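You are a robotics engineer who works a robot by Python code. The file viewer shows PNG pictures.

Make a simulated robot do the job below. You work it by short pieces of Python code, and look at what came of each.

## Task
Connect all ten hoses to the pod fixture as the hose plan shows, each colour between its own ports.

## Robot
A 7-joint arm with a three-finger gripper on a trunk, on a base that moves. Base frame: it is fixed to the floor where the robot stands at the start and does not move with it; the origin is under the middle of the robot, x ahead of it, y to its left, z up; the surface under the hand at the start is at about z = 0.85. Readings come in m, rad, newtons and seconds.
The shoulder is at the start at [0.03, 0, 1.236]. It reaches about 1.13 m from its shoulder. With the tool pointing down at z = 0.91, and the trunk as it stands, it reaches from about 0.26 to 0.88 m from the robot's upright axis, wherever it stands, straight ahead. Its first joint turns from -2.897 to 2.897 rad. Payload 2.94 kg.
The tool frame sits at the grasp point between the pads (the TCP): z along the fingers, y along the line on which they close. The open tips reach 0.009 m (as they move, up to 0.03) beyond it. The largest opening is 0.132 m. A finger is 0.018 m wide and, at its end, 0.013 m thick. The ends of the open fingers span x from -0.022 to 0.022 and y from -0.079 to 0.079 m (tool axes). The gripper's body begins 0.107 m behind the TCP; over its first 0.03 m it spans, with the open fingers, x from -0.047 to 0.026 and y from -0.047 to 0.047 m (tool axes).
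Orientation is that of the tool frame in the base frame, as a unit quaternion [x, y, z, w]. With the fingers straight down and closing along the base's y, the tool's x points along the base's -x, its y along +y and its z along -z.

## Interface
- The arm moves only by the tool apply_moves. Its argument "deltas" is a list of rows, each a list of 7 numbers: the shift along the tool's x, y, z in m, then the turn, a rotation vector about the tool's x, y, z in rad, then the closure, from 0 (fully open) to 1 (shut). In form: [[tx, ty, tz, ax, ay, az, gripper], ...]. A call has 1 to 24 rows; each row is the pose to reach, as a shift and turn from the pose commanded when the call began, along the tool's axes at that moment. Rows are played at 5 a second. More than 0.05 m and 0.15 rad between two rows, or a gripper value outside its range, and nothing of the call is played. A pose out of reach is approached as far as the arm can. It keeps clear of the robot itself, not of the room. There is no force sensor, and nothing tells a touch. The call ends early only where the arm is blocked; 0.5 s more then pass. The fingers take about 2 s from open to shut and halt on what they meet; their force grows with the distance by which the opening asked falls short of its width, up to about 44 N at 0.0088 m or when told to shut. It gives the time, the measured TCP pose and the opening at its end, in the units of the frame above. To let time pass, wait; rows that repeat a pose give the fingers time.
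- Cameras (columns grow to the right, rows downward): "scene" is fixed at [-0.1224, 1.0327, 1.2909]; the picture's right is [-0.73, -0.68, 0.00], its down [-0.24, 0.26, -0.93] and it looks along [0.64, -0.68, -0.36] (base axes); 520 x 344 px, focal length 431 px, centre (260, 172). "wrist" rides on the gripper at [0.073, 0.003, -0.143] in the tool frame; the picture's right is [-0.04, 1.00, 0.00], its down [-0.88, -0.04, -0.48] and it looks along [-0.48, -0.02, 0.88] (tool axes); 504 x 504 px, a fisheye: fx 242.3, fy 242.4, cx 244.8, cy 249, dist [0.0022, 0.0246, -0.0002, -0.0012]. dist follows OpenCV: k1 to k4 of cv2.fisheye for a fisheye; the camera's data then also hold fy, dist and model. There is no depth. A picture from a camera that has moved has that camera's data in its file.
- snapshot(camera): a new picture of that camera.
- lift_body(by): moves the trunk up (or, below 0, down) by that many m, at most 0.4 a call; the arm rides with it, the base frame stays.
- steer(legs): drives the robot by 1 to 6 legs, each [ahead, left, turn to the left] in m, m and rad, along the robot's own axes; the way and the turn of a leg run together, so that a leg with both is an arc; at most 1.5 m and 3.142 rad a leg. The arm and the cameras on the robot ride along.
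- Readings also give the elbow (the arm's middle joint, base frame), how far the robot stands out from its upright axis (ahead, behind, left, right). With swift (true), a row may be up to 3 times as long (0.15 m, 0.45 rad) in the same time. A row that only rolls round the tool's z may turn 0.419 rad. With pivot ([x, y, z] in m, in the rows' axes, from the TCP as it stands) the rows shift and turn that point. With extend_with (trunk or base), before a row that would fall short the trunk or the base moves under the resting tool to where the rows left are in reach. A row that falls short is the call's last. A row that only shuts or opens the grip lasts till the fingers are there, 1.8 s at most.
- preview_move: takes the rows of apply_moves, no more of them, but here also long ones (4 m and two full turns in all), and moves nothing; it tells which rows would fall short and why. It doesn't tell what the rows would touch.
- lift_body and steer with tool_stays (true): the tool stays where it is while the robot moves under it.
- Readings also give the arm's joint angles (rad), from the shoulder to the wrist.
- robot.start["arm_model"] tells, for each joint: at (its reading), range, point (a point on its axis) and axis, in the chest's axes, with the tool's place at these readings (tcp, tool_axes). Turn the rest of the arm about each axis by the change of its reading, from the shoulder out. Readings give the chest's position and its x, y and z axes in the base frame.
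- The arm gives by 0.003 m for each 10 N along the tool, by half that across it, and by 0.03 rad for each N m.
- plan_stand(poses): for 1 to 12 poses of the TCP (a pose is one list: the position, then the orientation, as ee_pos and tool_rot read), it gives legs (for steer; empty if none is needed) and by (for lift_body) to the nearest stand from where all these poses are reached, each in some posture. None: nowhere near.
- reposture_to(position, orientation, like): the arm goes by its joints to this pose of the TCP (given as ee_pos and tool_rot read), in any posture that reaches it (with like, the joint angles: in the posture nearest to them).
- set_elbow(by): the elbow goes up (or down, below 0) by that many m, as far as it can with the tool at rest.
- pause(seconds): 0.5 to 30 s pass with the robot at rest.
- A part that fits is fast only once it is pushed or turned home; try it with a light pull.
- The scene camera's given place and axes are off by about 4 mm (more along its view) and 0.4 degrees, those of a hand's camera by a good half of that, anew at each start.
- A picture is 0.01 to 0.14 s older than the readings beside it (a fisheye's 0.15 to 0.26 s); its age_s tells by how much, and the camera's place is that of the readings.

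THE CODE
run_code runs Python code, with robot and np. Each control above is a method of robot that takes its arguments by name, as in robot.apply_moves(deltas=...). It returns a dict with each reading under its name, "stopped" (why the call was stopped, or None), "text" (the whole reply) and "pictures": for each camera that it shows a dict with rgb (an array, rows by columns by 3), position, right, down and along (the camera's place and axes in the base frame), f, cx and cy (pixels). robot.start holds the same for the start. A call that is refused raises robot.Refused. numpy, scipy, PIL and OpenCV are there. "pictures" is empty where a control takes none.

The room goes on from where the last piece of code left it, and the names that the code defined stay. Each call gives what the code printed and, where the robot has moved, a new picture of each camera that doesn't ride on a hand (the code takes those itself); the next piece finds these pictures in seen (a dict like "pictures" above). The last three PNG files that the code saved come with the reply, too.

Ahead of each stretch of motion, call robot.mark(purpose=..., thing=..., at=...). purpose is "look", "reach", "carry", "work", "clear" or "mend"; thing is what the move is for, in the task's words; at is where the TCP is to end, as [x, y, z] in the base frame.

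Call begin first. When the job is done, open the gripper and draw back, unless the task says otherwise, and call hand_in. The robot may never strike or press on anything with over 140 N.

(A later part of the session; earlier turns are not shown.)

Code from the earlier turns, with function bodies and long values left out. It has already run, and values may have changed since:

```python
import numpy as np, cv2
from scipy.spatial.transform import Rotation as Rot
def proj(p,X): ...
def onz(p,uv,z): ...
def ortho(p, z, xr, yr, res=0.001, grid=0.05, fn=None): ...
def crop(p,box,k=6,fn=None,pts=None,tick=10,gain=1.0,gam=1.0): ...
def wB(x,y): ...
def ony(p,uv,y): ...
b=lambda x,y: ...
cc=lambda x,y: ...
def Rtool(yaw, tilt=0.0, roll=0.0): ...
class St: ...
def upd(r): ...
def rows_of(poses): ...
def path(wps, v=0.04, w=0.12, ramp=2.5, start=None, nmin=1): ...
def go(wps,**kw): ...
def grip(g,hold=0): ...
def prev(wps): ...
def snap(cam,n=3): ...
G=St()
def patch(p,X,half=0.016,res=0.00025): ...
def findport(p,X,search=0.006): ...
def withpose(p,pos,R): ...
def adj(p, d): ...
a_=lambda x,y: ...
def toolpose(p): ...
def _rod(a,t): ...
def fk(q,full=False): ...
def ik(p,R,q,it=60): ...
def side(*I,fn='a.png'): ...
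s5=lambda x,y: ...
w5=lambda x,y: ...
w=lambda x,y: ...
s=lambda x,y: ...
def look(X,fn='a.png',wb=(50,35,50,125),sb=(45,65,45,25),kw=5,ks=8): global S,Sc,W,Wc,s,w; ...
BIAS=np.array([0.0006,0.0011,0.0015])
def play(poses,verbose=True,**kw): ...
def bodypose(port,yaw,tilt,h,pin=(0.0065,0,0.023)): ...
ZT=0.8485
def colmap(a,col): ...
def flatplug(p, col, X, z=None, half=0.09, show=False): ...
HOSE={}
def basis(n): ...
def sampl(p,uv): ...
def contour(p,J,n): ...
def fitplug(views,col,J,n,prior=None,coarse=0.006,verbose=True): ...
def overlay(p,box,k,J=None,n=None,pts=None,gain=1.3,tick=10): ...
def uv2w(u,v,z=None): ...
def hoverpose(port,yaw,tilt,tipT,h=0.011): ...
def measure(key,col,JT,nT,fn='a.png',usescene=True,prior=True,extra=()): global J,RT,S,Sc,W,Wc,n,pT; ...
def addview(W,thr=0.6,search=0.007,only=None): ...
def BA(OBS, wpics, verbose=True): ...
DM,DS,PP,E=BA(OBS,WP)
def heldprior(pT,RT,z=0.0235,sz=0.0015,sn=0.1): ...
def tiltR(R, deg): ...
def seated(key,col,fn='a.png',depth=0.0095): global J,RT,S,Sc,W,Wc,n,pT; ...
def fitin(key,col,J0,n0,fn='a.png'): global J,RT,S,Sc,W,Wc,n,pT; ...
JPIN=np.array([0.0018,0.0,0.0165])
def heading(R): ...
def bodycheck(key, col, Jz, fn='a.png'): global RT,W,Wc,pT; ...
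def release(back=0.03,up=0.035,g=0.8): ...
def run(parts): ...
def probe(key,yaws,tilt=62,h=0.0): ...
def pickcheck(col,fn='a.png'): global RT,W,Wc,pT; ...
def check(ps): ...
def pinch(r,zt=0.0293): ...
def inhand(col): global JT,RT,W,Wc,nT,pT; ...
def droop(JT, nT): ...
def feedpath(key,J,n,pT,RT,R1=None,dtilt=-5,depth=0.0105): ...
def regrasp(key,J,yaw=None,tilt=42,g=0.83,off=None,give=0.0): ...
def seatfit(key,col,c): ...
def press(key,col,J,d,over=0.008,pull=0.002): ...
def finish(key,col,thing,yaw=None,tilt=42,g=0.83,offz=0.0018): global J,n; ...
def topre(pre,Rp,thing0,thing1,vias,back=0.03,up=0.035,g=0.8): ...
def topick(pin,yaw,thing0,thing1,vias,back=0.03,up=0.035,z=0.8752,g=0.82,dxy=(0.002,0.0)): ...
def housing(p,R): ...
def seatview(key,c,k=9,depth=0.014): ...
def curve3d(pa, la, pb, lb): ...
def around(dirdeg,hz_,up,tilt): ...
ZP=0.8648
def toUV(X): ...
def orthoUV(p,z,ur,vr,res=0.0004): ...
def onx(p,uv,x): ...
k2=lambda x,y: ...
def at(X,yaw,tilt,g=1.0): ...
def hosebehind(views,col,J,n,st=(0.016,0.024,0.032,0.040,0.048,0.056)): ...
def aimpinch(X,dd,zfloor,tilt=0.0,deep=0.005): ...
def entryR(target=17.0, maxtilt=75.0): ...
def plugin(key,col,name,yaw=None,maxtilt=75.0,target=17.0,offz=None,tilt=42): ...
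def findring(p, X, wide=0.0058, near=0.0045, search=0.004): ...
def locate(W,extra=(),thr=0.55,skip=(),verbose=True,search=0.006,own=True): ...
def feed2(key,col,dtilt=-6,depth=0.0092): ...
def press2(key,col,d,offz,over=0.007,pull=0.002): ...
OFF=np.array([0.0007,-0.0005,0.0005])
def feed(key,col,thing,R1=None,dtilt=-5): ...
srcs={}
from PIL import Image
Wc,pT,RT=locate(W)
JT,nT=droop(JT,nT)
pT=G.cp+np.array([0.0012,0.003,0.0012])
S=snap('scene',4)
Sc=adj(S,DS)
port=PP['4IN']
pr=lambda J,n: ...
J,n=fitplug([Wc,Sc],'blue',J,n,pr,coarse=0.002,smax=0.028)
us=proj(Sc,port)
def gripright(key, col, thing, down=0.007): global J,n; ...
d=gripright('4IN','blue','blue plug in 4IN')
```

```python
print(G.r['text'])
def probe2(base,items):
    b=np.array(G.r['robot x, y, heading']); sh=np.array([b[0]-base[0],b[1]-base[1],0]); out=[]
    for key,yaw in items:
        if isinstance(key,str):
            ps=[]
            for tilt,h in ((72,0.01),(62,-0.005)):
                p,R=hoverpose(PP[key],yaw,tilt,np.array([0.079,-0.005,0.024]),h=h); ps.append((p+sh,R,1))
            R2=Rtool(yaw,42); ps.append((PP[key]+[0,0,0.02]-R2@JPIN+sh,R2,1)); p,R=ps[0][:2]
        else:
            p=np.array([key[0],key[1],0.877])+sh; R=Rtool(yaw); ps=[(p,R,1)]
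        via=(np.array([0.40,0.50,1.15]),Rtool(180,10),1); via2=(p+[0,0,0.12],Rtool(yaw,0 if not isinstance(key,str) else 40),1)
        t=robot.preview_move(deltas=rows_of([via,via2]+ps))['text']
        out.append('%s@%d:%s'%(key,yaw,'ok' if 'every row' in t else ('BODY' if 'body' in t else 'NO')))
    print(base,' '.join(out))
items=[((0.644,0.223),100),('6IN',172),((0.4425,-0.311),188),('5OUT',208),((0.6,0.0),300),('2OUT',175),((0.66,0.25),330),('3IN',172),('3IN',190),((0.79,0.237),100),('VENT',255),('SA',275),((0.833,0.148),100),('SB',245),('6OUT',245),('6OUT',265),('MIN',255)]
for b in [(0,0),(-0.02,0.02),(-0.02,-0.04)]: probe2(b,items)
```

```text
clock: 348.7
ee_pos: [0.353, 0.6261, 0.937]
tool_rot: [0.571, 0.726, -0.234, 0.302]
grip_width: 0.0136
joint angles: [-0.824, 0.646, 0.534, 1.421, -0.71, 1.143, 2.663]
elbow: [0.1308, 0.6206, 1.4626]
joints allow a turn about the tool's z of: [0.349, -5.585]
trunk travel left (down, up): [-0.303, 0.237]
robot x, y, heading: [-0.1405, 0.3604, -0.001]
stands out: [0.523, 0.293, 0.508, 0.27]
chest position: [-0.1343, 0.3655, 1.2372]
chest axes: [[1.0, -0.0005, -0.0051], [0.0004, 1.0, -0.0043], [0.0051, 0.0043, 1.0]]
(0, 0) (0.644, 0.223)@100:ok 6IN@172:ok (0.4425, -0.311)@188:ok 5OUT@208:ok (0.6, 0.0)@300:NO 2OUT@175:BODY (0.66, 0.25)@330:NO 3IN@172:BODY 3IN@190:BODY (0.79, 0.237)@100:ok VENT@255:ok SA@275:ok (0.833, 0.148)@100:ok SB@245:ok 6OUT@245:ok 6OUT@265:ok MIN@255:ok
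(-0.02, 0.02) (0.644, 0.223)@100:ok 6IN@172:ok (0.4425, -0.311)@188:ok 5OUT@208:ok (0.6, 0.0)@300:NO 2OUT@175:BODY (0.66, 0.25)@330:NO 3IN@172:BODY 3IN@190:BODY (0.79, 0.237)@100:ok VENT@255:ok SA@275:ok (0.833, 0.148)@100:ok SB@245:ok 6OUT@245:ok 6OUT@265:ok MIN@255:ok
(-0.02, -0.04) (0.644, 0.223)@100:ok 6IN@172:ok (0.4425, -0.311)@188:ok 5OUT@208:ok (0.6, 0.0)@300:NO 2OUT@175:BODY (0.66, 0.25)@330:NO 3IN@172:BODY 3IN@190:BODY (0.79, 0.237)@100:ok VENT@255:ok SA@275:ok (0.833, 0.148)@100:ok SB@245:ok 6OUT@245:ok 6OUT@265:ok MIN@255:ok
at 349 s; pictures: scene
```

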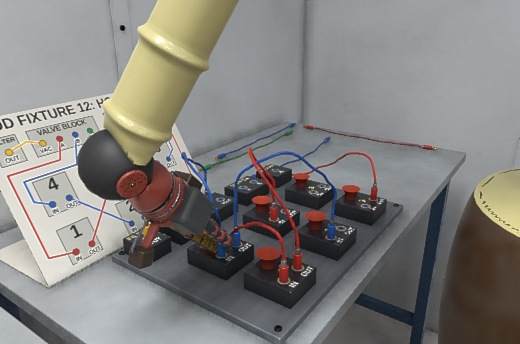

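```python
def ptext(base,key,yaw):
    b=np.array(G.r['robot x, y, heading']); sh=np.array([b[0]-base[0],b[1]-base[1],0])
    if isinstance(key,str):
        ps=[]
        for tilt,h in ((72,0.01),(62,-0.005)):
            p,R=hoverpose(PP[key],yaw,tilt,np.array([0.079,-0.005,0.024]),h=h); ps.append((p+sh,R,1))
        p=ps[0][0]
    else:
        p=np.array([key[0],key[1],0.877])+sh; ps=[(p,Rtool(yaw),1)]
    via=(np.array([0.40,0.50,1.15]),Rtool(180,10),1); via2=(p+[0,0,0.12],Rtool(yaw,0 if not isinstance(key,str) else 40),1)
    print(key,yaw,robot.preview_move(deltas=rows_of([via,via2]+ps))['text'])
ptext((0,0),'2OUT',175); ptext((0,0),'3IN',172); ptext((0,0),(0.6,0.0),300); ptext((0,0),(0.66,0.25),330)
items=[('6IN',172),('5OUT',208),('2OUT',165),('2OUT',180),('2OUT',200),('2OUT',220),('3IN',155),('3IN',172),('3IN',190),('3IN',220)]
for b in [(-0.06,-0.06),(-0.1,-0.05),(-0.1,-0.1),(-0.05,-0.15),(-0.15,0.0),(-0.2,0.05),(-0.25,0.1)]: probe2(b,items)
```

```text
2OUT 175 would fall short: row 3, 4 (row 3: the arm would meet the robot's body; short by 0.119 m and 0.593 rad; no clear posture reaches the last pose from here; it does with the base -0.071 m ahead and 0.071 to the left; it does with the tool turned by [-0.14, 0.384, -0.332] rad about the base axes; with extend_with the robot looks for a place from which the rows are in reach)
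3IN 172 would fall short: row 3, 4 (row 3: the arm would meet the robot's body; short by 0.061 m and 0.279 rad; the last pose is in reach with the trunk moved by -0.15 m; with extend_with the robot looks for a place from which the rows are in reach)
(0.6, 0.0) 300 would fall short: row 2, 3 (row 2: joint 3, 7 at its end (1 is at the shoulder); short by 0.078 m and 1.553 rad; another posture of the arm reaches the last pose; with extend_with the robot looks for a place from which the rows are in reach)
(0.66, 0.25) 330 would fall short: row 2, 3 (row 2: joint 4, 7 at its end (1 is at the shoulder); short by 0.069 m and 1.152 rad; another posture of the arm reaches the last pose; with extend_with the robot looks for a place from which the rows are in reach)
(-0.06, -0.06) 6IN@172:ok 5OUT@208:ok 2OUT@165:BODY 2OUT@180:BODY 2OUT@200:ok 2OUT@220:ok 3IN@155:ok 3IN@172:ok 3IN@190:ok 3IN@220:NO
(-0.1, -0.05) 6IN@172:ok 5OUT@208:ok 2OUT@165:ok 2OUT@180:ok 2OUT@200:ok 2OUT@220:ok 3IN@155:ok 3IN@172:ok 3IN@190:ok 3IN@220:NO
(-0.1, -0.1) 6IN@172:ok 5OUT@208:ok 2OUT@165:ok 2OUT@180:ok 2OUT@200:ok 2OUT@220:ok 3IN@155:ok 3IN@172:ok 3IN@190:ok 3IN@220:NO
(-0.05, -0.15) 6IN@172:ok 5OUT@208:ok 2OUT@165:BODY 2OUT@180:BODY 2OUT@200:BODY 2OUT@220:ok 3IN@155:ok 3IN@172:BODY 3IN@190:BODY 3IN@220:ok
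(-0.15, 0.0) 6IN@172:ok 5OUT@208:ok 2OUT@165:ok 2OUT@180:ok 2OUT@200:ok 2OUT@220:NO 3IN@155:ok 3IN@172:ok 3IN@190:ok 3IN@220:NO
(-0.2, 0.05) 6IN@172:ok 5OUT@208:NO 2OUT@165:ok 2OUT@180:ok 2OUT@200:ok 2OUT@220:ok 3IN@155:ok 3IN@172:ok 3IN@190:ok 3IN@220:NO
(-0.25, 0.1) 6IN@172:ok 5OUT@208:NO 2OUT@165:ok 2OUT@180:ok 2OUT@200:ok 2OUT@220:NO 3IN@155:ok 3IN@172:ok 3IN@190:NO 3IN@220:ok
at 349 s; pictures: scene
```

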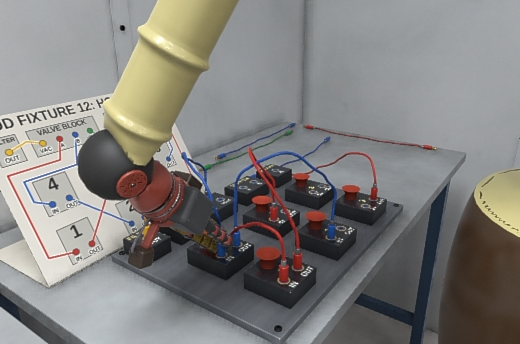

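```python
a,w1=release(0.03,0.035,g=0.82)
p1=path([w1,(np.array([0.345,0.70,1.07]),Rtool(104,25),0.82),(np.array([0.39,0.69,1.18]),Rtool(104,0),0.82)],start=a[-1],v=0.046,w=0.14,ramp=1.5)
print(check(a+p1))
def drive(dx,dy,purpose,thing):
    b0=np.array(G.r['robot x, y, heading']); robot.mark(purpose=purpose,thing=thing,at=[float(x) for x in G.cp+[dx,dy,0]])
    r=robot.steer(legs=[[float(dx),float(dy),float(-b0[2])]]); upd(r); b1=np.array(r['robot x, y, heading'])
    Rz=Rot.from_euler('z',b1[2]-b0[2]).as_matrix(); G.cp=Rz@(G.cp-[b0[0],b0[1],0])+[b1[0],b1[1],0]; G.cR=Rz@G.cR
    print(r['stopped'],b1,'err',((G.p-G.cp-BIAS)*1000).round(1))
if check(a+p1) and run([(('clear','blue plug in 4IN'),a+p1)]):
    drive(0.03,-0.40,'reach','blue hose for 6 IN and 2 OUT')
    W=snap('wrist',2); S=snap('scene',4); Sc=adj(S,DS); Wc,pT,RT=locate(W); print(((pT-G.cp)*1000).round(1))
    crop(W,(0,0,504,504),2,'a.png',gain=1.2,tick=50); crop(S,(100,100,420,320),4,'b.png',tick=20)
```

```text
True
t=352.3 p=[0.3895 0.6908 1.1819] err(mm)=[-1.1 -0.3  0.4] rot(deg)=[-0.09  0.07 -0.03] w=0.0238 q=[-0.58  0.24  0.35  1.49  0.    1.06  1.91]
None [-0.1104 -0.0396 -0.001 ] err [-2.8  0.5  1.7]
locate ['VENT', 'SA', 'SB', 'MIN', '5OUT', '2OUT', '6IN', '6OUT', '3IN'] shift [1.  0.7 0.6] rms 0.10
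[0.1 1.1 2.9]
at 355 s; pictures: scene, a.png, b.png
```

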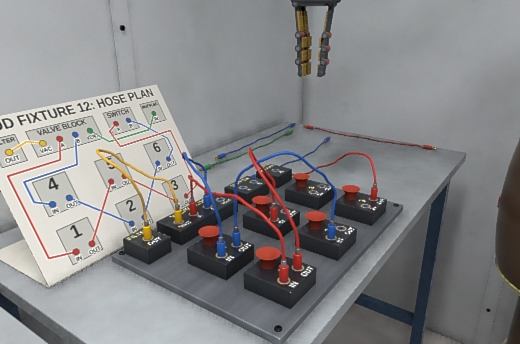

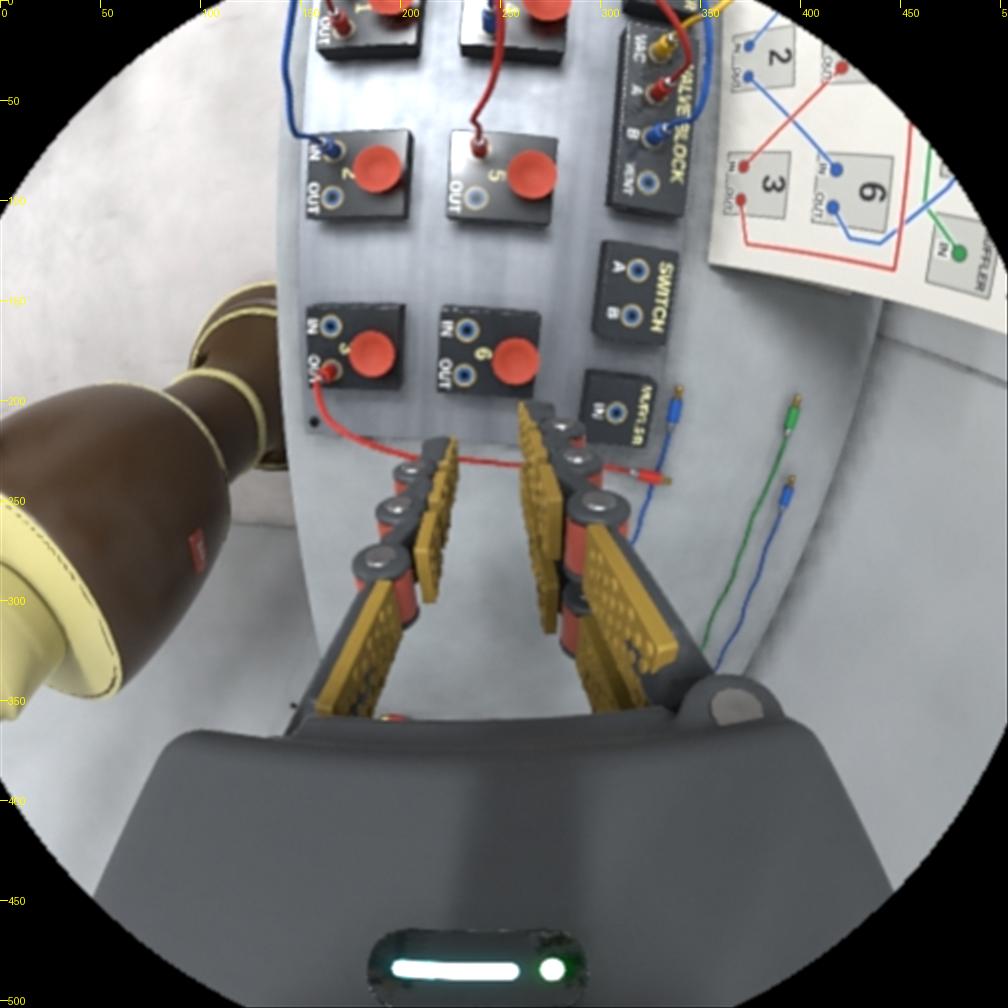

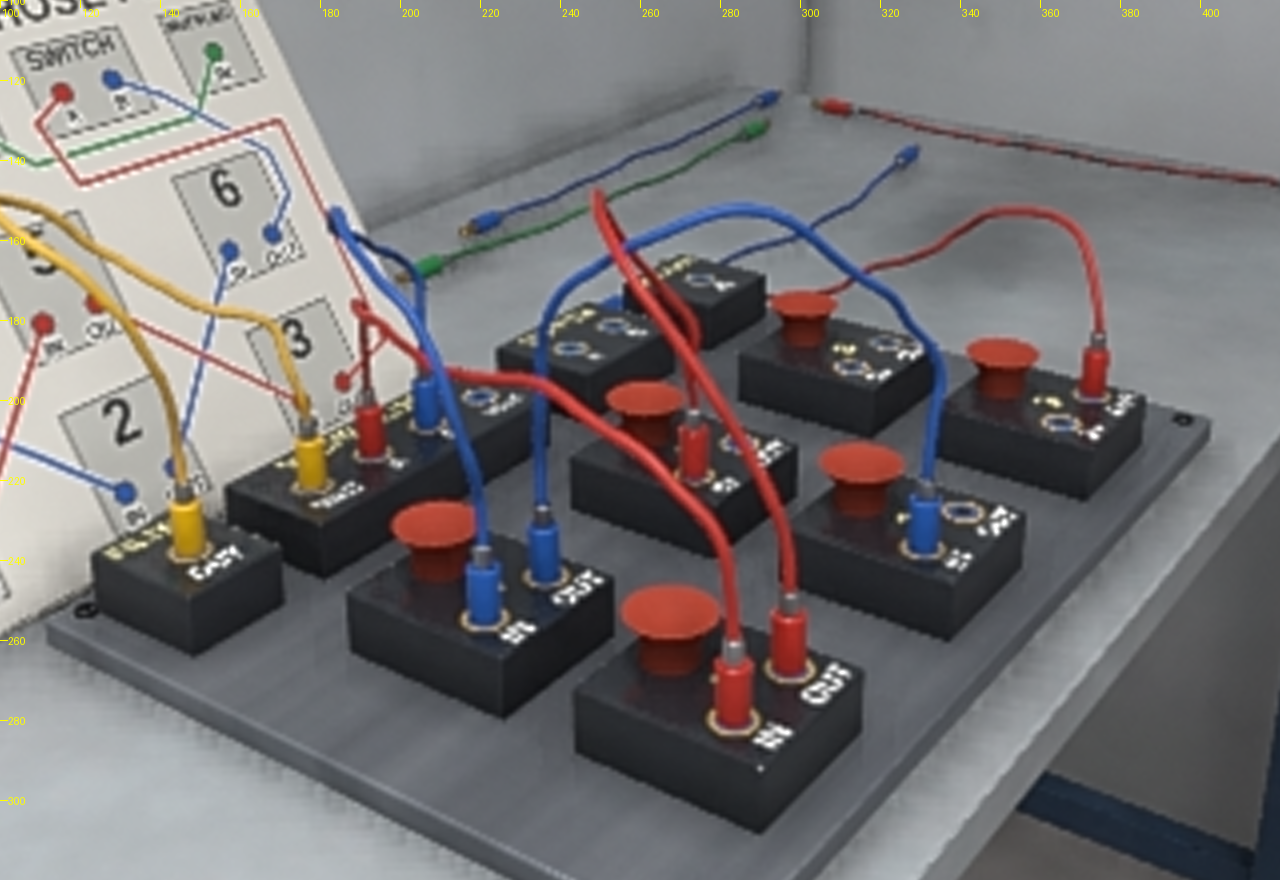

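```python
X=onz(Wc,np.array([337.5,204.]),ZT+0.007); r=flatplug(Wc,'blue',X[:2]); print(r,np.round(toUV(r['pin']))); HOSE['b3']=r
X=onz(Wc,np.array([325,238.]),ZT+0.011); rr=flatplug(Wc,'red',X[:2],z=ZT+0.004); print(rr,np.round(toUV(rr['C'])))
for nm,col,uv in (('g','green',(396,209)),('b4','blue',(393.5,247))):
    X=onz(Wc,np.array(uv,float),ZT+0.007); HOSE[nm]=flatplug(Wc,col,X[:2]); print(nm,HOSE[nm])
ortho(Wc,ZT+0.005,(0.45,0.90),(-0.05,0.45),res=0.0005,fn='a.png')
for uv,X in curve3d(Sc,[(373,175),(369,160),(360,153.5),(350,153),(340,157),(330,163),(318,167),(308,172)],Wc,[(162,187),(158,195),(161,208),(172,218),(190,225),(208,229),(235,230.5),(260,232),(305,234),(318,236)]): print(uv,X.round(3))
```

```text
{'C': array([0.62788218, 0.25875314, 0.8555    ]), 'n': array([-0.12719743,  0.99187742,  0.        ]), 'yaw': 97.30767213763475, 'pin': array([0.63526314, 0.20626564, 0.8485    ]), 'hyaw': 109.91627893100102, 'sc': 0.3782118856906891} [ 80. 348. -16.]
{'C': array([0.62539919, 0.1808715 , 0.8595    ]), 'n': array([ 0.99963114, -0.02715839,  0.        ]), 'yaw': -1.5562524179570598, 'pin': array([0.57219211, 0.17396924, 0.8525    ]), 'hyaw': 31.396894922557244, 'sc': 0.3995572626590729} [104. 335.  -5.]
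g {'C': array([0.77923298, 0.29136683, 0.8555    ]), 'n': array([-0.12131333,  0.99261426,  0.        ]), 'yaw': 96.9679046087077, 'pin': array([0.78690727, 0.2389104 , 0.8485    ]), 'hyaw': 93.62943406494334, 'sc': 0.27430909872055054}
b4 {'C': array([0.82215815, 0.1934556 , 0.8555    ]), 'n': array([-0.2259834 ,  0.97413115,  0.        ]), 'yaw': 103.060712285104, 'pin': array([0.83169481, 0.1412605 , 0.8485    ]), 'hyaw': 94.18618594478382, 'sc': 0.33517956733703613}
(373, 175) [0.285 0.24  0.949]
(373, 175) [0.311 0.189 0.927]
(369, 160) [0.294 0.246 0.983]
(369, 160) [0.313 0.21  0.969]
(360, 153.5) [0.338 0.208 0.978]
(350, 153) [0.368 0.201 0.97 ]
(340, 157) [0.398 0.195 0.952]
(330, 163) [0.429 0.188 0.927]
(318, 167) [0.467 0.184 0.906]
(308, 172) [0.501 0.179 0.882]
at 355 s; pictures: a.png
```

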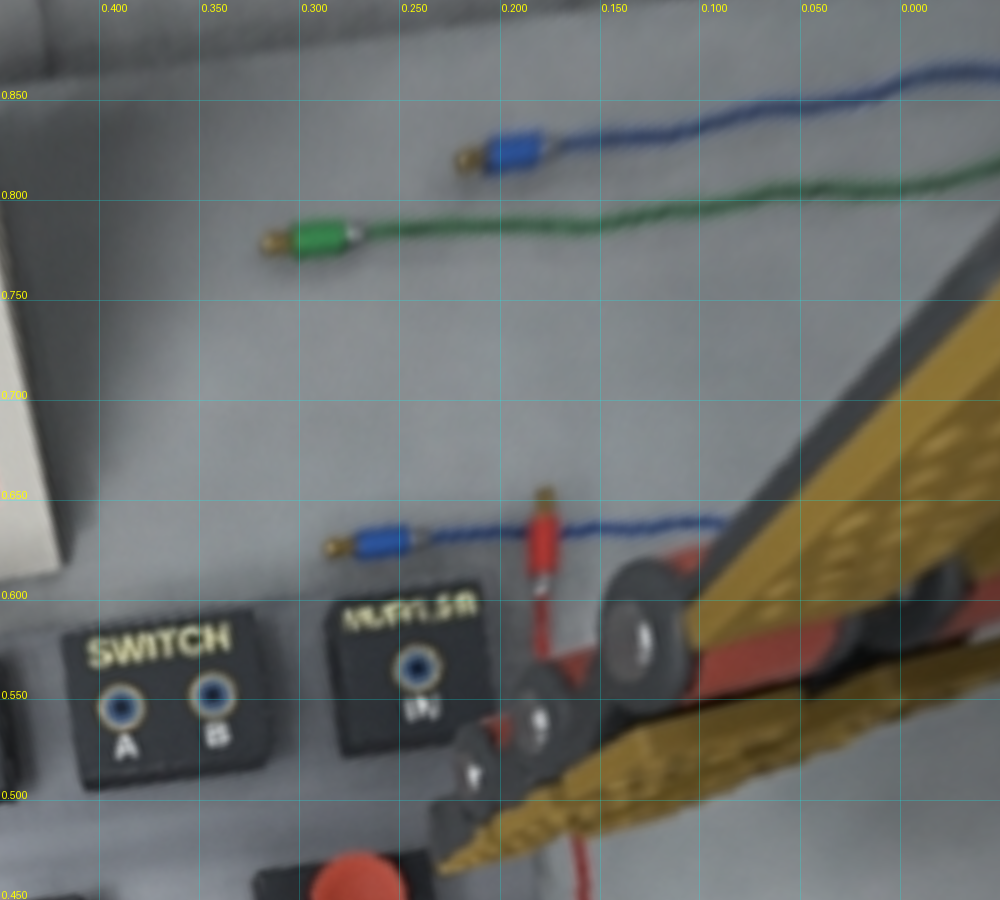

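```python
for uv in [(111.5,257),(402.5,205)]:
    X=onz(Sc,np.array(uv,float),ZP); print(X.round(4),np.round(toUV(X)))
for uv in [(153,217),(347,105),(341,121)]:
    X=onz(Wc,np.array(uv,float),ZP); print(X.round(4),np.round(toUV(X)))
crop(W,(270,100,370,260),7,'a.png',gain=1.5,pts=[proj(Wc,uv2w(u,v,ZP)) for u,v in ((83,320),(-100,320),(-200,320),(83,250))])
print(uv2w(83,320,ZP))
```

```text
[0.5332 0.7255 0.8648] [-448.  315.    0.]
[0.2435 0.1647 0.8648] [ 70. -45.   0.]
[0.2478 0.1572 0.8648] [ 78. -42.   0.]
[0.5826 0.464  0.8648] [-182.  330.    0.]
[0.579  0.4292 0.8648] [-148.  322.    0.]
[0.60743525 0.19993005 0.8648    ]
at 355 s; pictures: a.png
```

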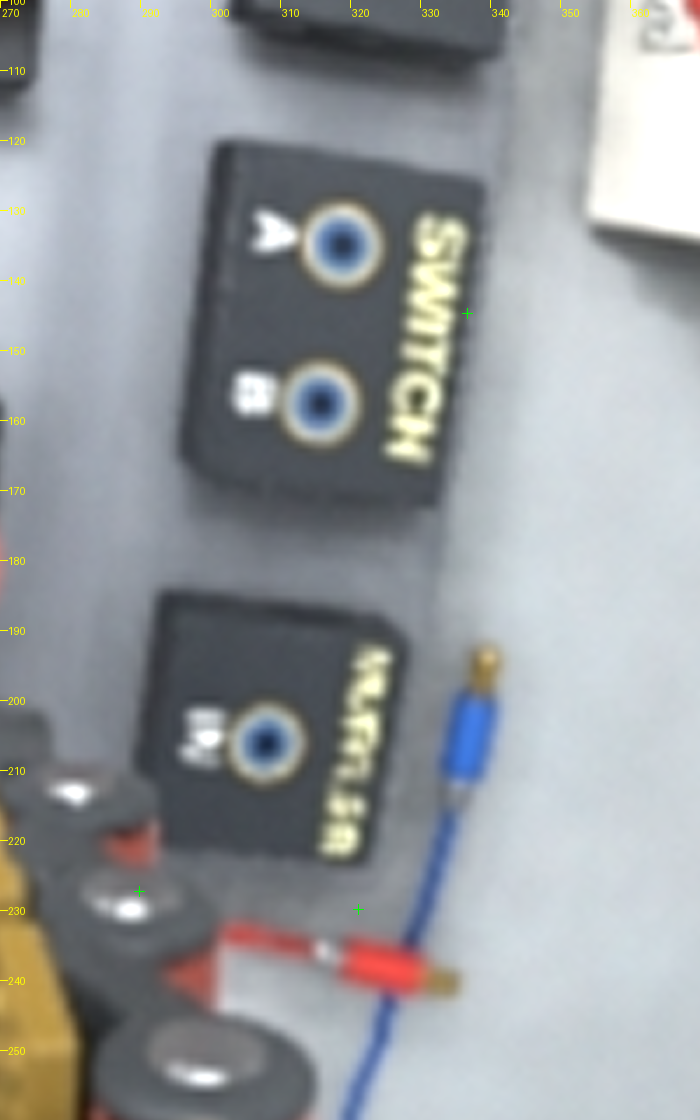

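```python
pre=np.array([0.634,0.2085,ZT+0.079]); Rp=Rtool(95)
ps=path([(pre+[-0.04,0.015,0.10],Rtool(96),0.86),(pre,Rp,0.88)],v=0.046,w=0.14,ramp=2)
if check(ps):
    robot.mark(purpose='reach',thing='blue hose for 6 IN and 2 OUT',at=[float(x) for x in pre-[0,0,0.05]]); play(ps)
    W=snap('wrist',2); Wc,pT,RT=locate(W)
    r=flatplug(Wc,'blue',(0.628,0.259)); print(r,((pT-G.cp)*1000).round(1))
    Q=[r['C']-r['n']*0.05+np.array([a,b,0]) for a,b in ((0,0),(0.02,0.022),(0.02,-0.022),(-0.02,0.009),(-0.02,-0.009))]
    for q in Q: q[2]=ZT+0.003
    crop(W,(170,110,320,310),5,'a.png',gain=1.3,tick=20,pts=[proj(Wc,q) for q in Q])
```

```text
t=357.9 p=[0.6342 0.2106 0.9307] err(mm)=[-0.4  1.   1.7] rot(deg)=[-0.25  0.07  0.43] w=0.0161 q=[-0.34  0.87  0.34  1.01 -0.    0.91  1.82]
locate ['SB', 'MIN', '6OUT'] shift [ 0.8 -0.8  0.6] rms 0.06
{'C': array([0.62791139, 0.25927045, 0.8555    ]), 'n': array([-0.11240328,  0.99366267,  0.        ]), 'yaw': 96.45387255295664, 'pin': array([0.63365173, 0.20658178, 0.8485    ]), 'hyaw': 94.59492524732168, 'sc': 0.7319334149360657} [1.1 1.1 3.4]
at 358 s; pictures: scene, a.png
```

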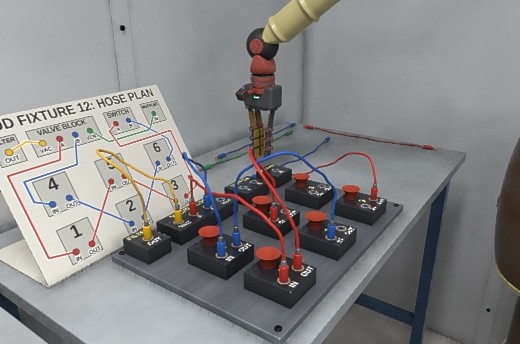

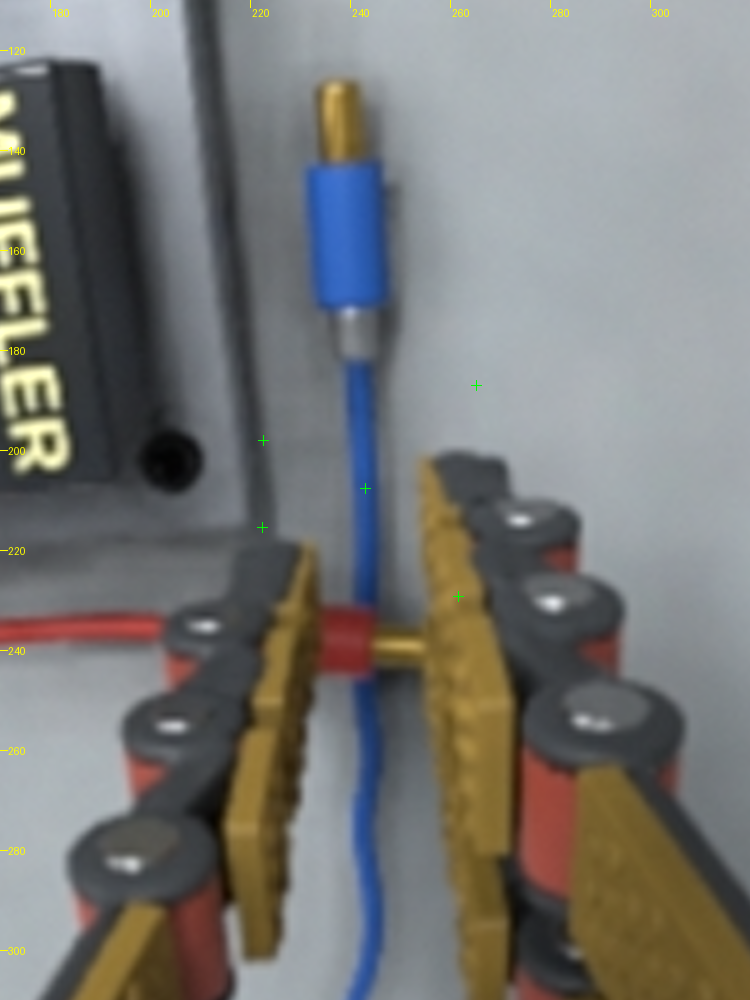

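```python
pk=r['pin']+r['n']*0.003+[0.0015,0,0.0296]-(pT-G.cp); Rp=Rtool(95.5)
play(path([(pk+[0,0,0.015],Rp,0.91),(pk,Rp,0.91)],v=0.025,ramp=1.3)+[(pk,Rp,1.0)])
inhand('blue'); print((pT-G.cp)*1000)
crop(W,(180,110,310,290),4,'a.png',gain=1.3,tick=20)
```

```text
t=360.4 p=[0.6342 0.2098 0.8769] err(mm)=[-0.1  0.3  0.7] rot(deg)=[-0.15 -0.17 -0.07] w=0.0034 q=[-0.34  0.95  0.36  0.98 -0.    0.86  1.81]
in hand [38.6 -1.2 23.5] [ 0.999 -0.029  0.022]
[0.25851359 0.16331683 1.47748618]
at 361 s; pictures: scene, a.png
```

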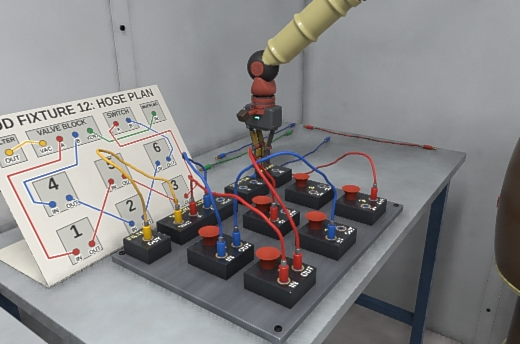

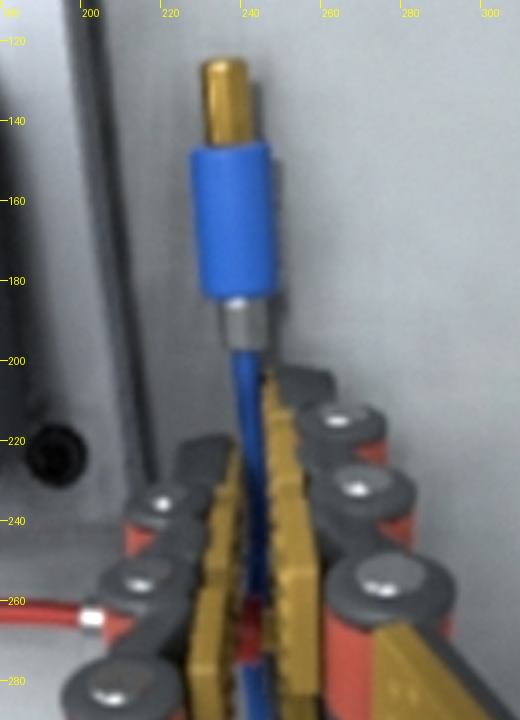

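```python
JT,nT=droop(JT,nT); JT[1]-=0.0; nT=np.array([0.992,-0.12,0.02])
ph,Rh=hoverpose(PP['6IN'],171,70,JT+0.04*nT,h=0.014)
ps=path([(G.cp+[0.025,0.004,0.003],G.cR,1.0),(np.array([0.683,0.218,0.895]),Rtool(96,0),1.0),(np.array([0.675,0.222,0.975]),Rtool(102,12),1.0),(np.array([0.60,0.25,1.07]),Rtool(128,38),1.0),(np.array([0.465,0.29,1.05]),Rtool(162,62),1.0),(ph+[0,0,0.012],Rh,1.0),(ph,Rh,1.0)],v=0.03,w=0.12,ramp=2.5)
print(len(ps))
if check(ps):
    robot.mark(purpose='carry',thing='blue hose to 6 IN',at=[float(x) for x in ph]); play(ps)
    measure('6IN','blue',JT,nT); crop(S,(200,90,440,260),5,'b.png',tick=20)
```

```text
22
t=366.1 p=[0.4015 0.308  0.9931] err(mm)=[-1.5  0.5  1.1] rot(deg)=[ 0.06 -0.16  0.09] w=0.0034 q=[-1.02  0.33  0.95  1.6  -1.86  1.14  2.88]
locate ['5OUT', '6IN', '6OUT'] shift [-1.7 -0.1 -0.1] rms 0.06
fit edges [45, 42] rms 0.34
JT [37.9 -3.1 22.8] nT [ 0.988 -0.09  -0.129] tip-port [-8.1  3.  18.2] lean 28.0 true-cmd [-1.7  0.1  1.6]
at 366 s; pictures: scene, a.png, b.png
```

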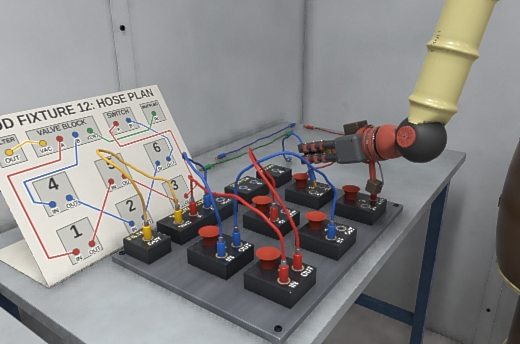

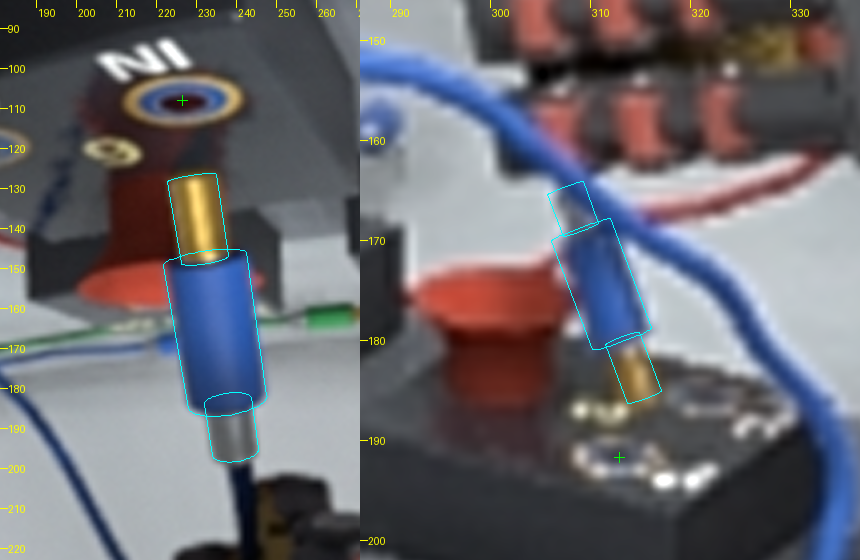

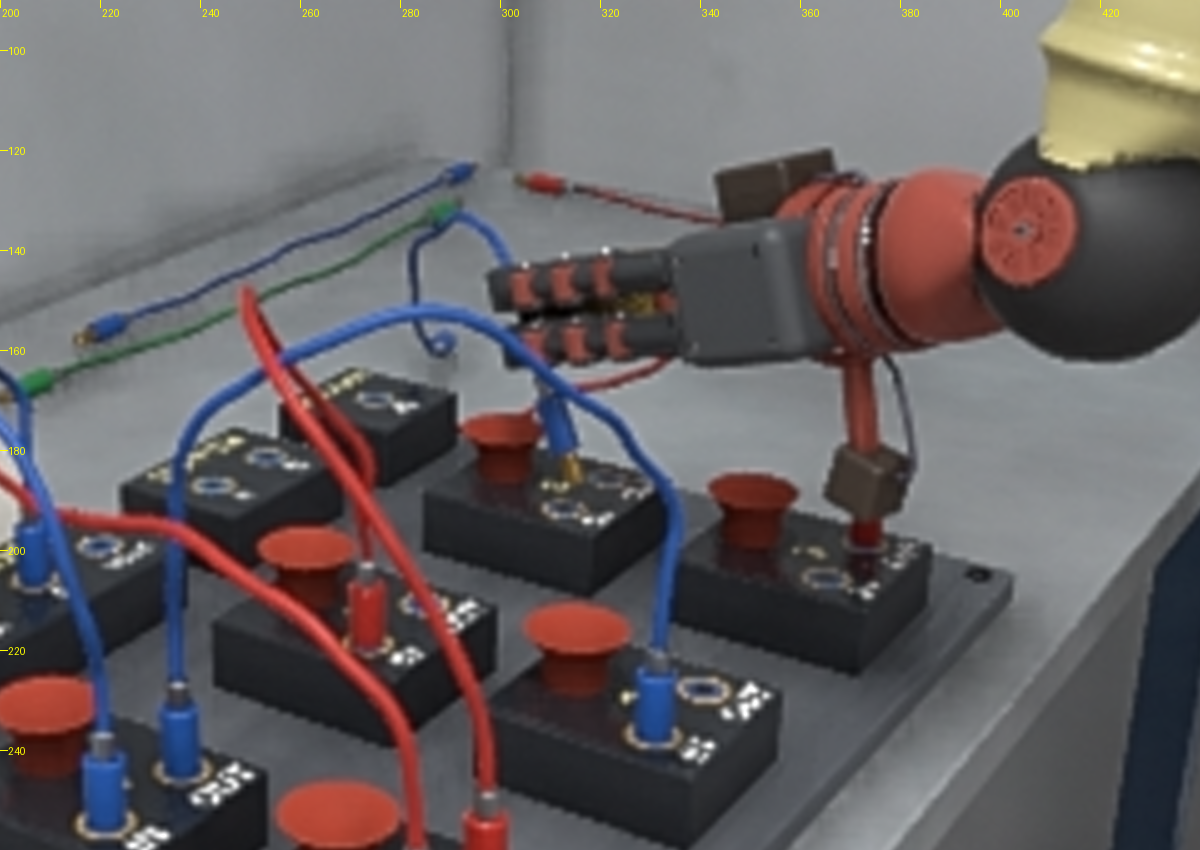

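```python
plugin('6IN','blue','blue',maxtilt=78,target=18)
```

```text
tilt 78.0 lean 19.5 housing bottom 16
t=368.3 p=[0.3983 0.3003 0.9736] err(mm)=[-0.1 -0.4  1.6] rot(deg)=[-0.14 -0.28  0.5 ] w=0.0034 q=[-1.04  0.38  1.06  1.49 -1.9   1.28  3.02]
locate ['6IN', '5OUT', '6OUT'] shift [-1.6  1.2  0.4] rms 0.12
fit edges [36, 32] rms 0.28
JT [37.  -3.8 22.6] tip-port [-0.6 -0.3 -1.7] lean 19.0 true-cmd [-1.   1.3  2. ]
t=369.7 p=[0.3899 0.3008 0.9707] err(mm)=[-0.3  0.3  1.2] rot(deg)=[ 0.19 -0.07  0.11] w=0.0034 q=[-1.03  0.29  1.04  1.57 -1.87  1.11  2.97]
locate ['6IN', '5OUT', '3IN'] shift [-1.2 -0.  -0.1] rms 0.14
fit edges [30, 29] rms 0.25
JT [34.  -3.5 20.9] tip-port [ 1.1 -0.5 -4.6] lean 6.7 true-cmd [-1.6  0.3  1.9]
True
t=373.0 p=[0.3889 0.3014 0.9453] err(mm)=[-1.6  0.6  2. ] rot(deg)=[-0.22  0.06  0.31] w=0.0222 q=[-0.9   0.26  0.84  1.66 -1.63  0.62  2.56]
locate ['6IN', '5OUT', '6OUT', '3IN'] shift [-0.  -0.4  0.7] rms 0.26
fit edges [30] rms 0.29
depth 2.9 JT [ 2.2  0.3 15.6] true-cmd [-0.4  0.8  3.6]
look first
at 373 s; pictures: scene, b.png, a.png
```

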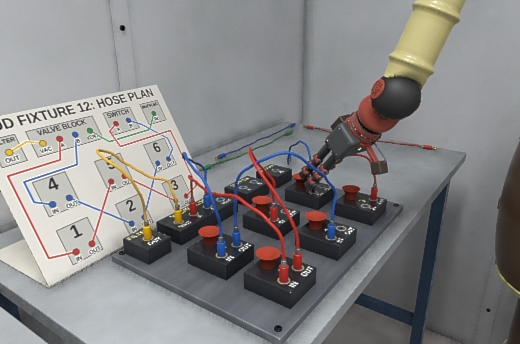

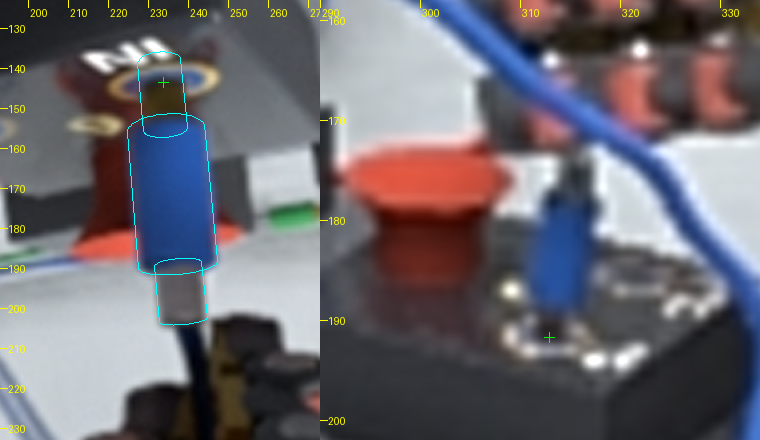

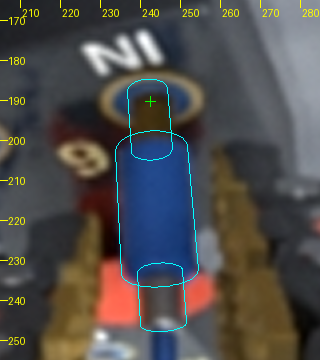

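```python
def standfit(key,col):
    global J,n,S,Sc
    S=snap('scene',4); Sc=adj(S,DS); port=PP[key]
    pr=lambda J,n: np.r_[(J+n*(port[2]-J[2])/n[2]-port)[:2]/0.0005]
    J,n=fitplug([Wc,Sc],col,J,n,pr,coarse=0.002,smax=0.028)
    print(n.round(3),'lean %.1f'%np.degrees(np.arccos(-n[2])),'tip',((J+0.04*n-port)*1000).round(1),'JT',(RT.T@(J-pT)*1000).round(1))
    us=proj(Sc,port)
    side(overlay(Wc,(205,165,285,275),5,J,n,pts=[proj(Wc,port)],gain=1.7),overlay(Sc,(us[0]-22,us[1]-35,us[0]+22,us[1]+11),12,J,n,pts=[us],gain=1.5))
standfit('6IN','blue')
```

```text
fit edges [31, 7] rms 0.24
[-0.114 -0.024 -0.993] lean 6.7 tip [-0.4 -0.7 -3.5] JT [-0.1  0.3 18.8]
at 373 s; pictures: a.png
```

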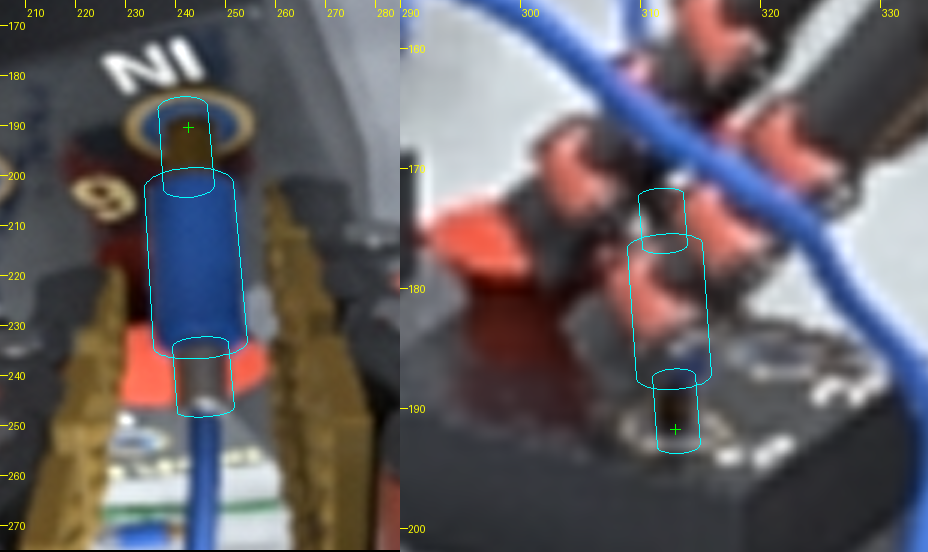

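```python
d=gripright('6IN','blue','blue plug in 6IN',down=0.006); Image.open('a.png').save('b.png')
if d>0.0055: press2('6IN','blue',d,0.0028)
```

```text
lean away 6.2 shift [ 2.8 -1.  -0.5]
t=375.5 p=[0.3874 0.302  0.9399] err(mm)=[-0.8  1.4  3.9] rot(deg)=[ 0.06 -0.01  0.11] w=0.0133 q=[-0.94  0.26  0.92  1.62 -1.72  0.73  2.69]
locate ['6IN', '5OUT', '6OUT', '3IN'] shift [-1.6 -0.6  0.3] rms 0.08
fit edges [30] rms 0.26
depth 7.3 JT [ 0.3 -0.5 16.6] true-cmd [-0.9  1.5  4.8]
t=376.6 p=[0.3879 0.3024 0.9323] err(mm)=[-0.3  1.8  7.5] rot(deg)=[ 0.14 -0.17 -0.1 ] w=0.0133 q=[-0.94  0.28  0.93  1.6  -1.74  0.73  2.71]
t=377.8 p=[0.3882 0.3024 0.9324] err(mm)=[-0.   1.8 -0.1] rot(deg)=[0.12 0.24 0.01] w=0.0133 q=[-0.94  0.26  0.94  1.61 -1.74  0.73  2.71]
travel 7.6, give on push 5.7, rise on pull 0.12, give on pull -1.9, depth 14.9
at 378 s; pictures: scene, b.png, a.png
```

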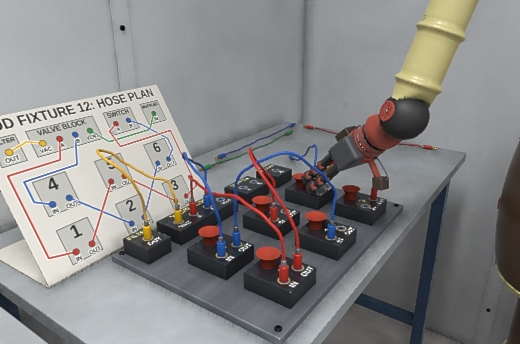

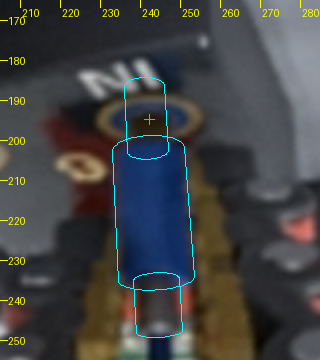

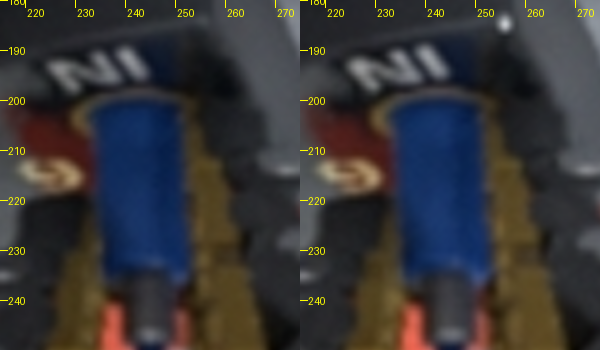

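```python
ok=topick(HOSE['r3']['pin'],188,'blue plug in 6IN','red hose for 5 OUT and 3 IN',[(np.array([0.335,0.30,1.06]),Rtool(173,28)),(np.array([0.345,0.12,1.10]),Rtool(178,5)),(np.array([0.425,-0.24,1.0]),Rtool(187,0))],dxy=(0.001,-0.001))
print(ok)
if ok:
    r=pickcheck('red'); S=snap('scene',3); crop(S,(200,90,460,260),5,'b.png',tick=20)
```

```text
6 18
t=381.0 p=[0.3345 0.3012 1.0634] err(mm)=[-1.1  0.1  1.9] rot(deg)=[-0.27  0.19  0.08] w=0.0266 q=[-0.88  0.12  0.5   1.93 -0.95  0.51  1.84]
t=385.7 p=[ 0.445  -0.3095  0.88  ] err(mm)=[0.9 1.4 1.7] rot(deg)=[0.21 0.24 0.26] w=0.0238 q=[ 0.48  0.69  0.34  1.63  0.    0.49 -0.62]
True
pin in hand [ 1.   1.7 31.4] body [54.1  2.1 24.8] yaw -172.2 true-cmd [0.5 1.5 3.1]
at 386 s; pictures: scene, a.png, b.png
```

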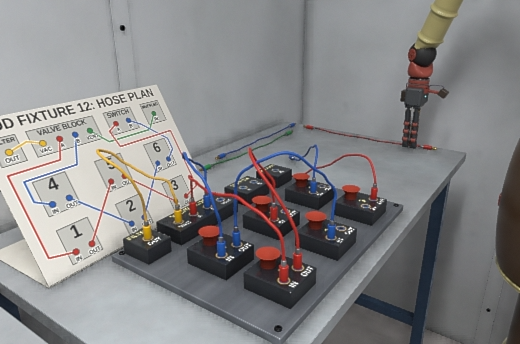

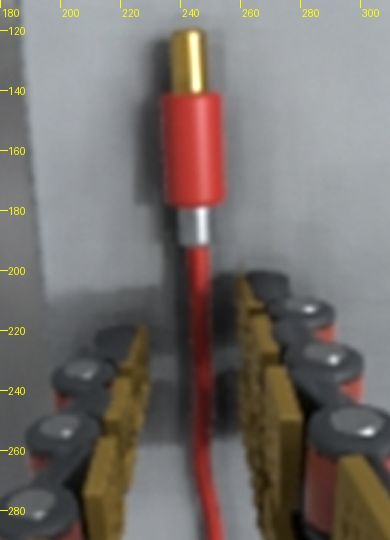

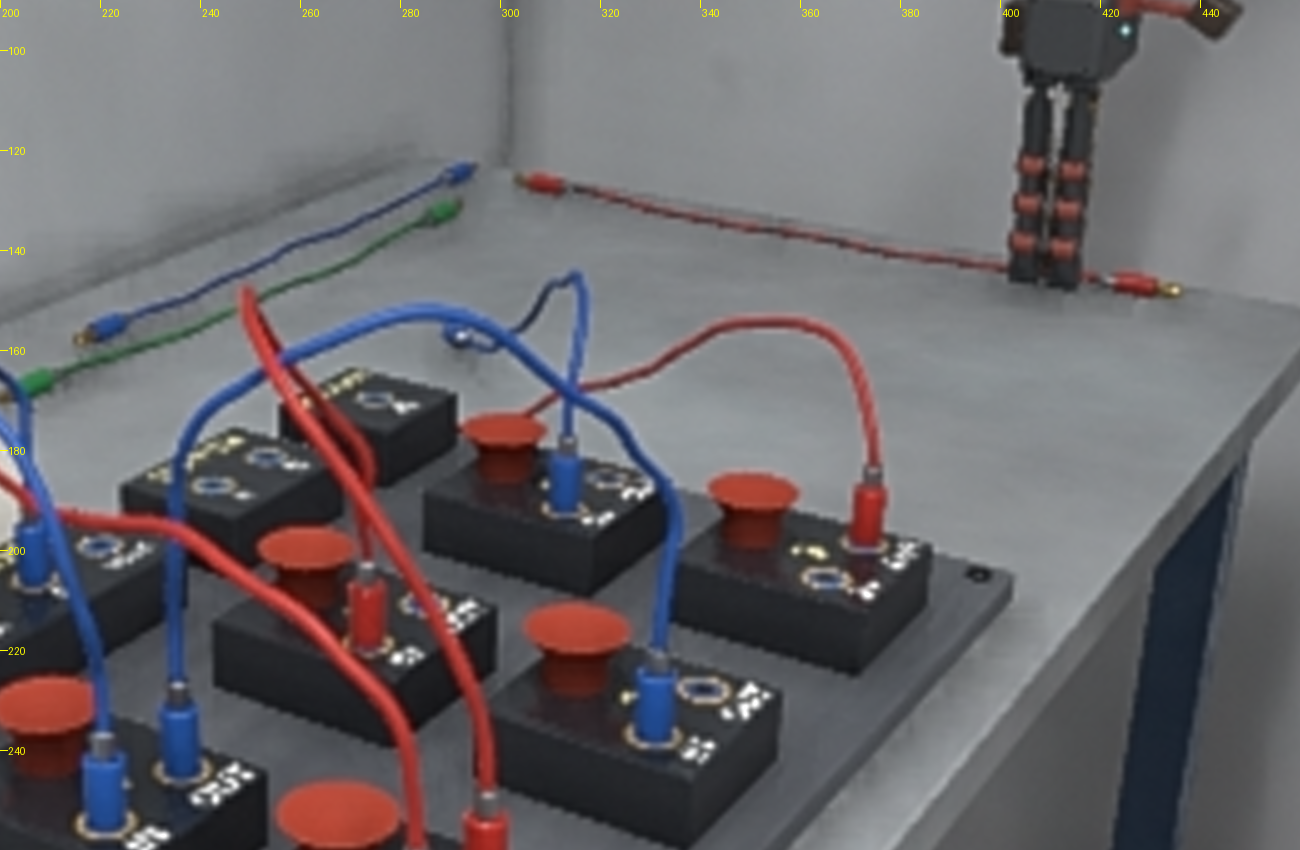

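```python
print(pinch(r)); inhand('red'); JT,nT=droop(JT,nT)
Sc=adj(S,DS); print('blue free',onz(Sc,np.array([291,156.]),ZT+0.007).round(3),onz(Sc,np.array([298,159.]),ZT+0.003).round(3))
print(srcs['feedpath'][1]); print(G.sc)
ph,Rh=hoverpose(PP['5OUT']+[-0.014,-0.011,0],212,72,JT+0.04*nT,h=0.014)
Jh=ph+OFF+Rh@JT; nh=Rh@nT
us=proj(Sc,PP['5OUT']); side(overlay(Sc,(us[0]-25,us[1]-45,us[0]+30,us[1]+11),12,Jh,nh,pts=[us]))
```

```text
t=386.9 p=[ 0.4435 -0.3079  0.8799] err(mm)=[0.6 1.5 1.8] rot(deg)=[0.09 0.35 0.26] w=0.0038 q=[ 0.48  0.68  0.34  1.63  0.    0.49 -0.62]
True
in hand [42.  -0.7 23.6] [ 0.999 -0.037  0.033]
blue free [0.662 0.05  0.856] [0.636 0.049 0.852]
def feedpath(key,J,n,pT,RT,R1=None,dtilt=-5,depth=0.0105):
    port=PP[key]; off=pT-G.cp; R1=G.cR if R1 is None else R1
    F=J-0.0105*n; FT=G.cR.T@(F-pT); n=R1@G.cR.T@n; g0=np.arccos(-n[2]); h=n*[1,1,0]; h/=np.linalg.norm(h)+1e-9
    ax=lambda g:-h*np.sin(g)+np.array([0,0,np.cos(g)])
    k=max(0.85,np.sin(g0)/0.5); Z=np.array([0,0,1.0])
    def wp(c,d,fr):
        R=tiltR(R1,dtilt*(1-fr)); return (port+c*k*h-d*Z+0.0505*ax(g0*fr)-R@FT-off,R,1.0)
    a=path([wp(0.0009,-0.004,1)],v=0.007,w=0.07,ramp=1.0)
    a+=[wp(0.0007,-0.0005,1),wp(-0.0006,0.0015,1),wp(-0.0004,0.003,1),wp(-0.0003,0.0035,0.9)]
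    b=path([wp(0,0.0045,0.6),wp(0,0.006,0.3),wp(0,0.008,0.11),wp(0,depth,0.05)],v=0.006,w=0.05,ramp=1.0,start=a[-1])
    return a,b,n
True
at 387 s; pictures: scene, a.png
```

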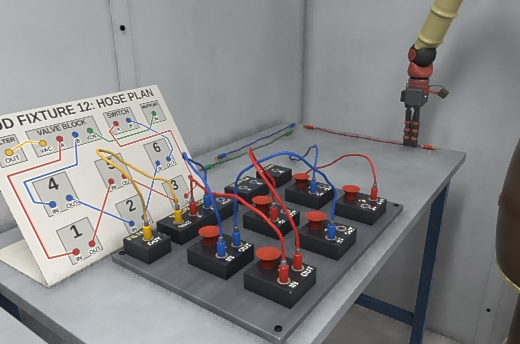

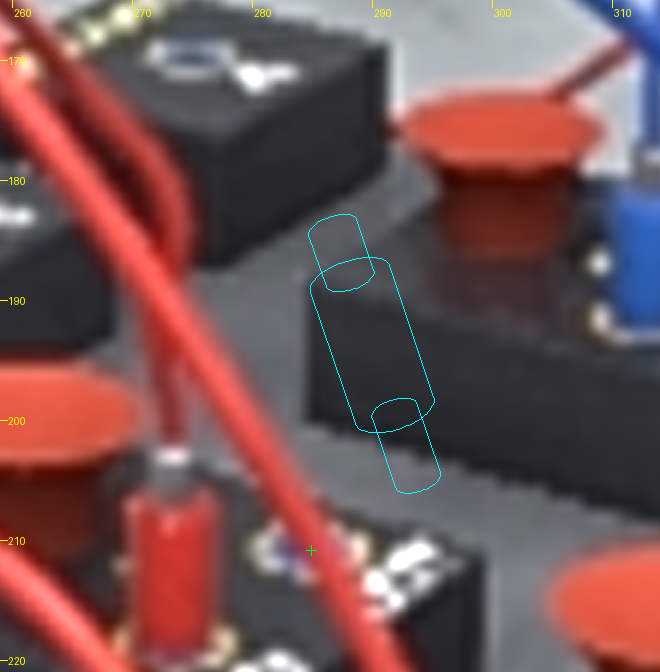

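```python
ph,Rh=hoverpose(PP['5OUT']+[-0.012,-0.009,0],212,72,JT+0.04*nT,h=0.014)
ps=path([(np.array([0.455,-0.305,0.96]),Rtool(188,8),1.0),(np.array([0.54,-0.28,1.13]),Rtool(188,35),1.0),(np.array([0.625,-0.20,1.245]),Rtool(188,50),1.0),(np.array([0.635,0.0,1.265]),Rtool(190,50),1.0),(np.array([0.635,0.255,1.245]),Rtool(192,50),1.0)],v=0.044,w=0.12,ramp=4.5)
print(len(ps))
if check(ps):
    robot.mark(purpose='carry',thing='red hose to 5 OUT',at=[float(x) for x in ph]); play(ps)
    W=snap('wrist',1); S=snap('scene',1); Sc=adj(S,DS); Wc,pT,RT=locate(W)
    side(crop(S,(160,0,360,220),4,tick=20),crop(W,(0,0,504,400),1.5,tick=50))
```

```text
26
t=395.2 p=[0.6339 0.2575 1.2481] err(mm)=[-1.7  1.4  1.6] rot(deg)=[-0.1   0.16  0.12] w=0.0038 q=[-0.46  0.37  0.05  1.78 -1.17  0.2   1.33]
locate [] shift [0. 0. 0.] rms 0.00
at 396 s; pictures: scene, a.png
```

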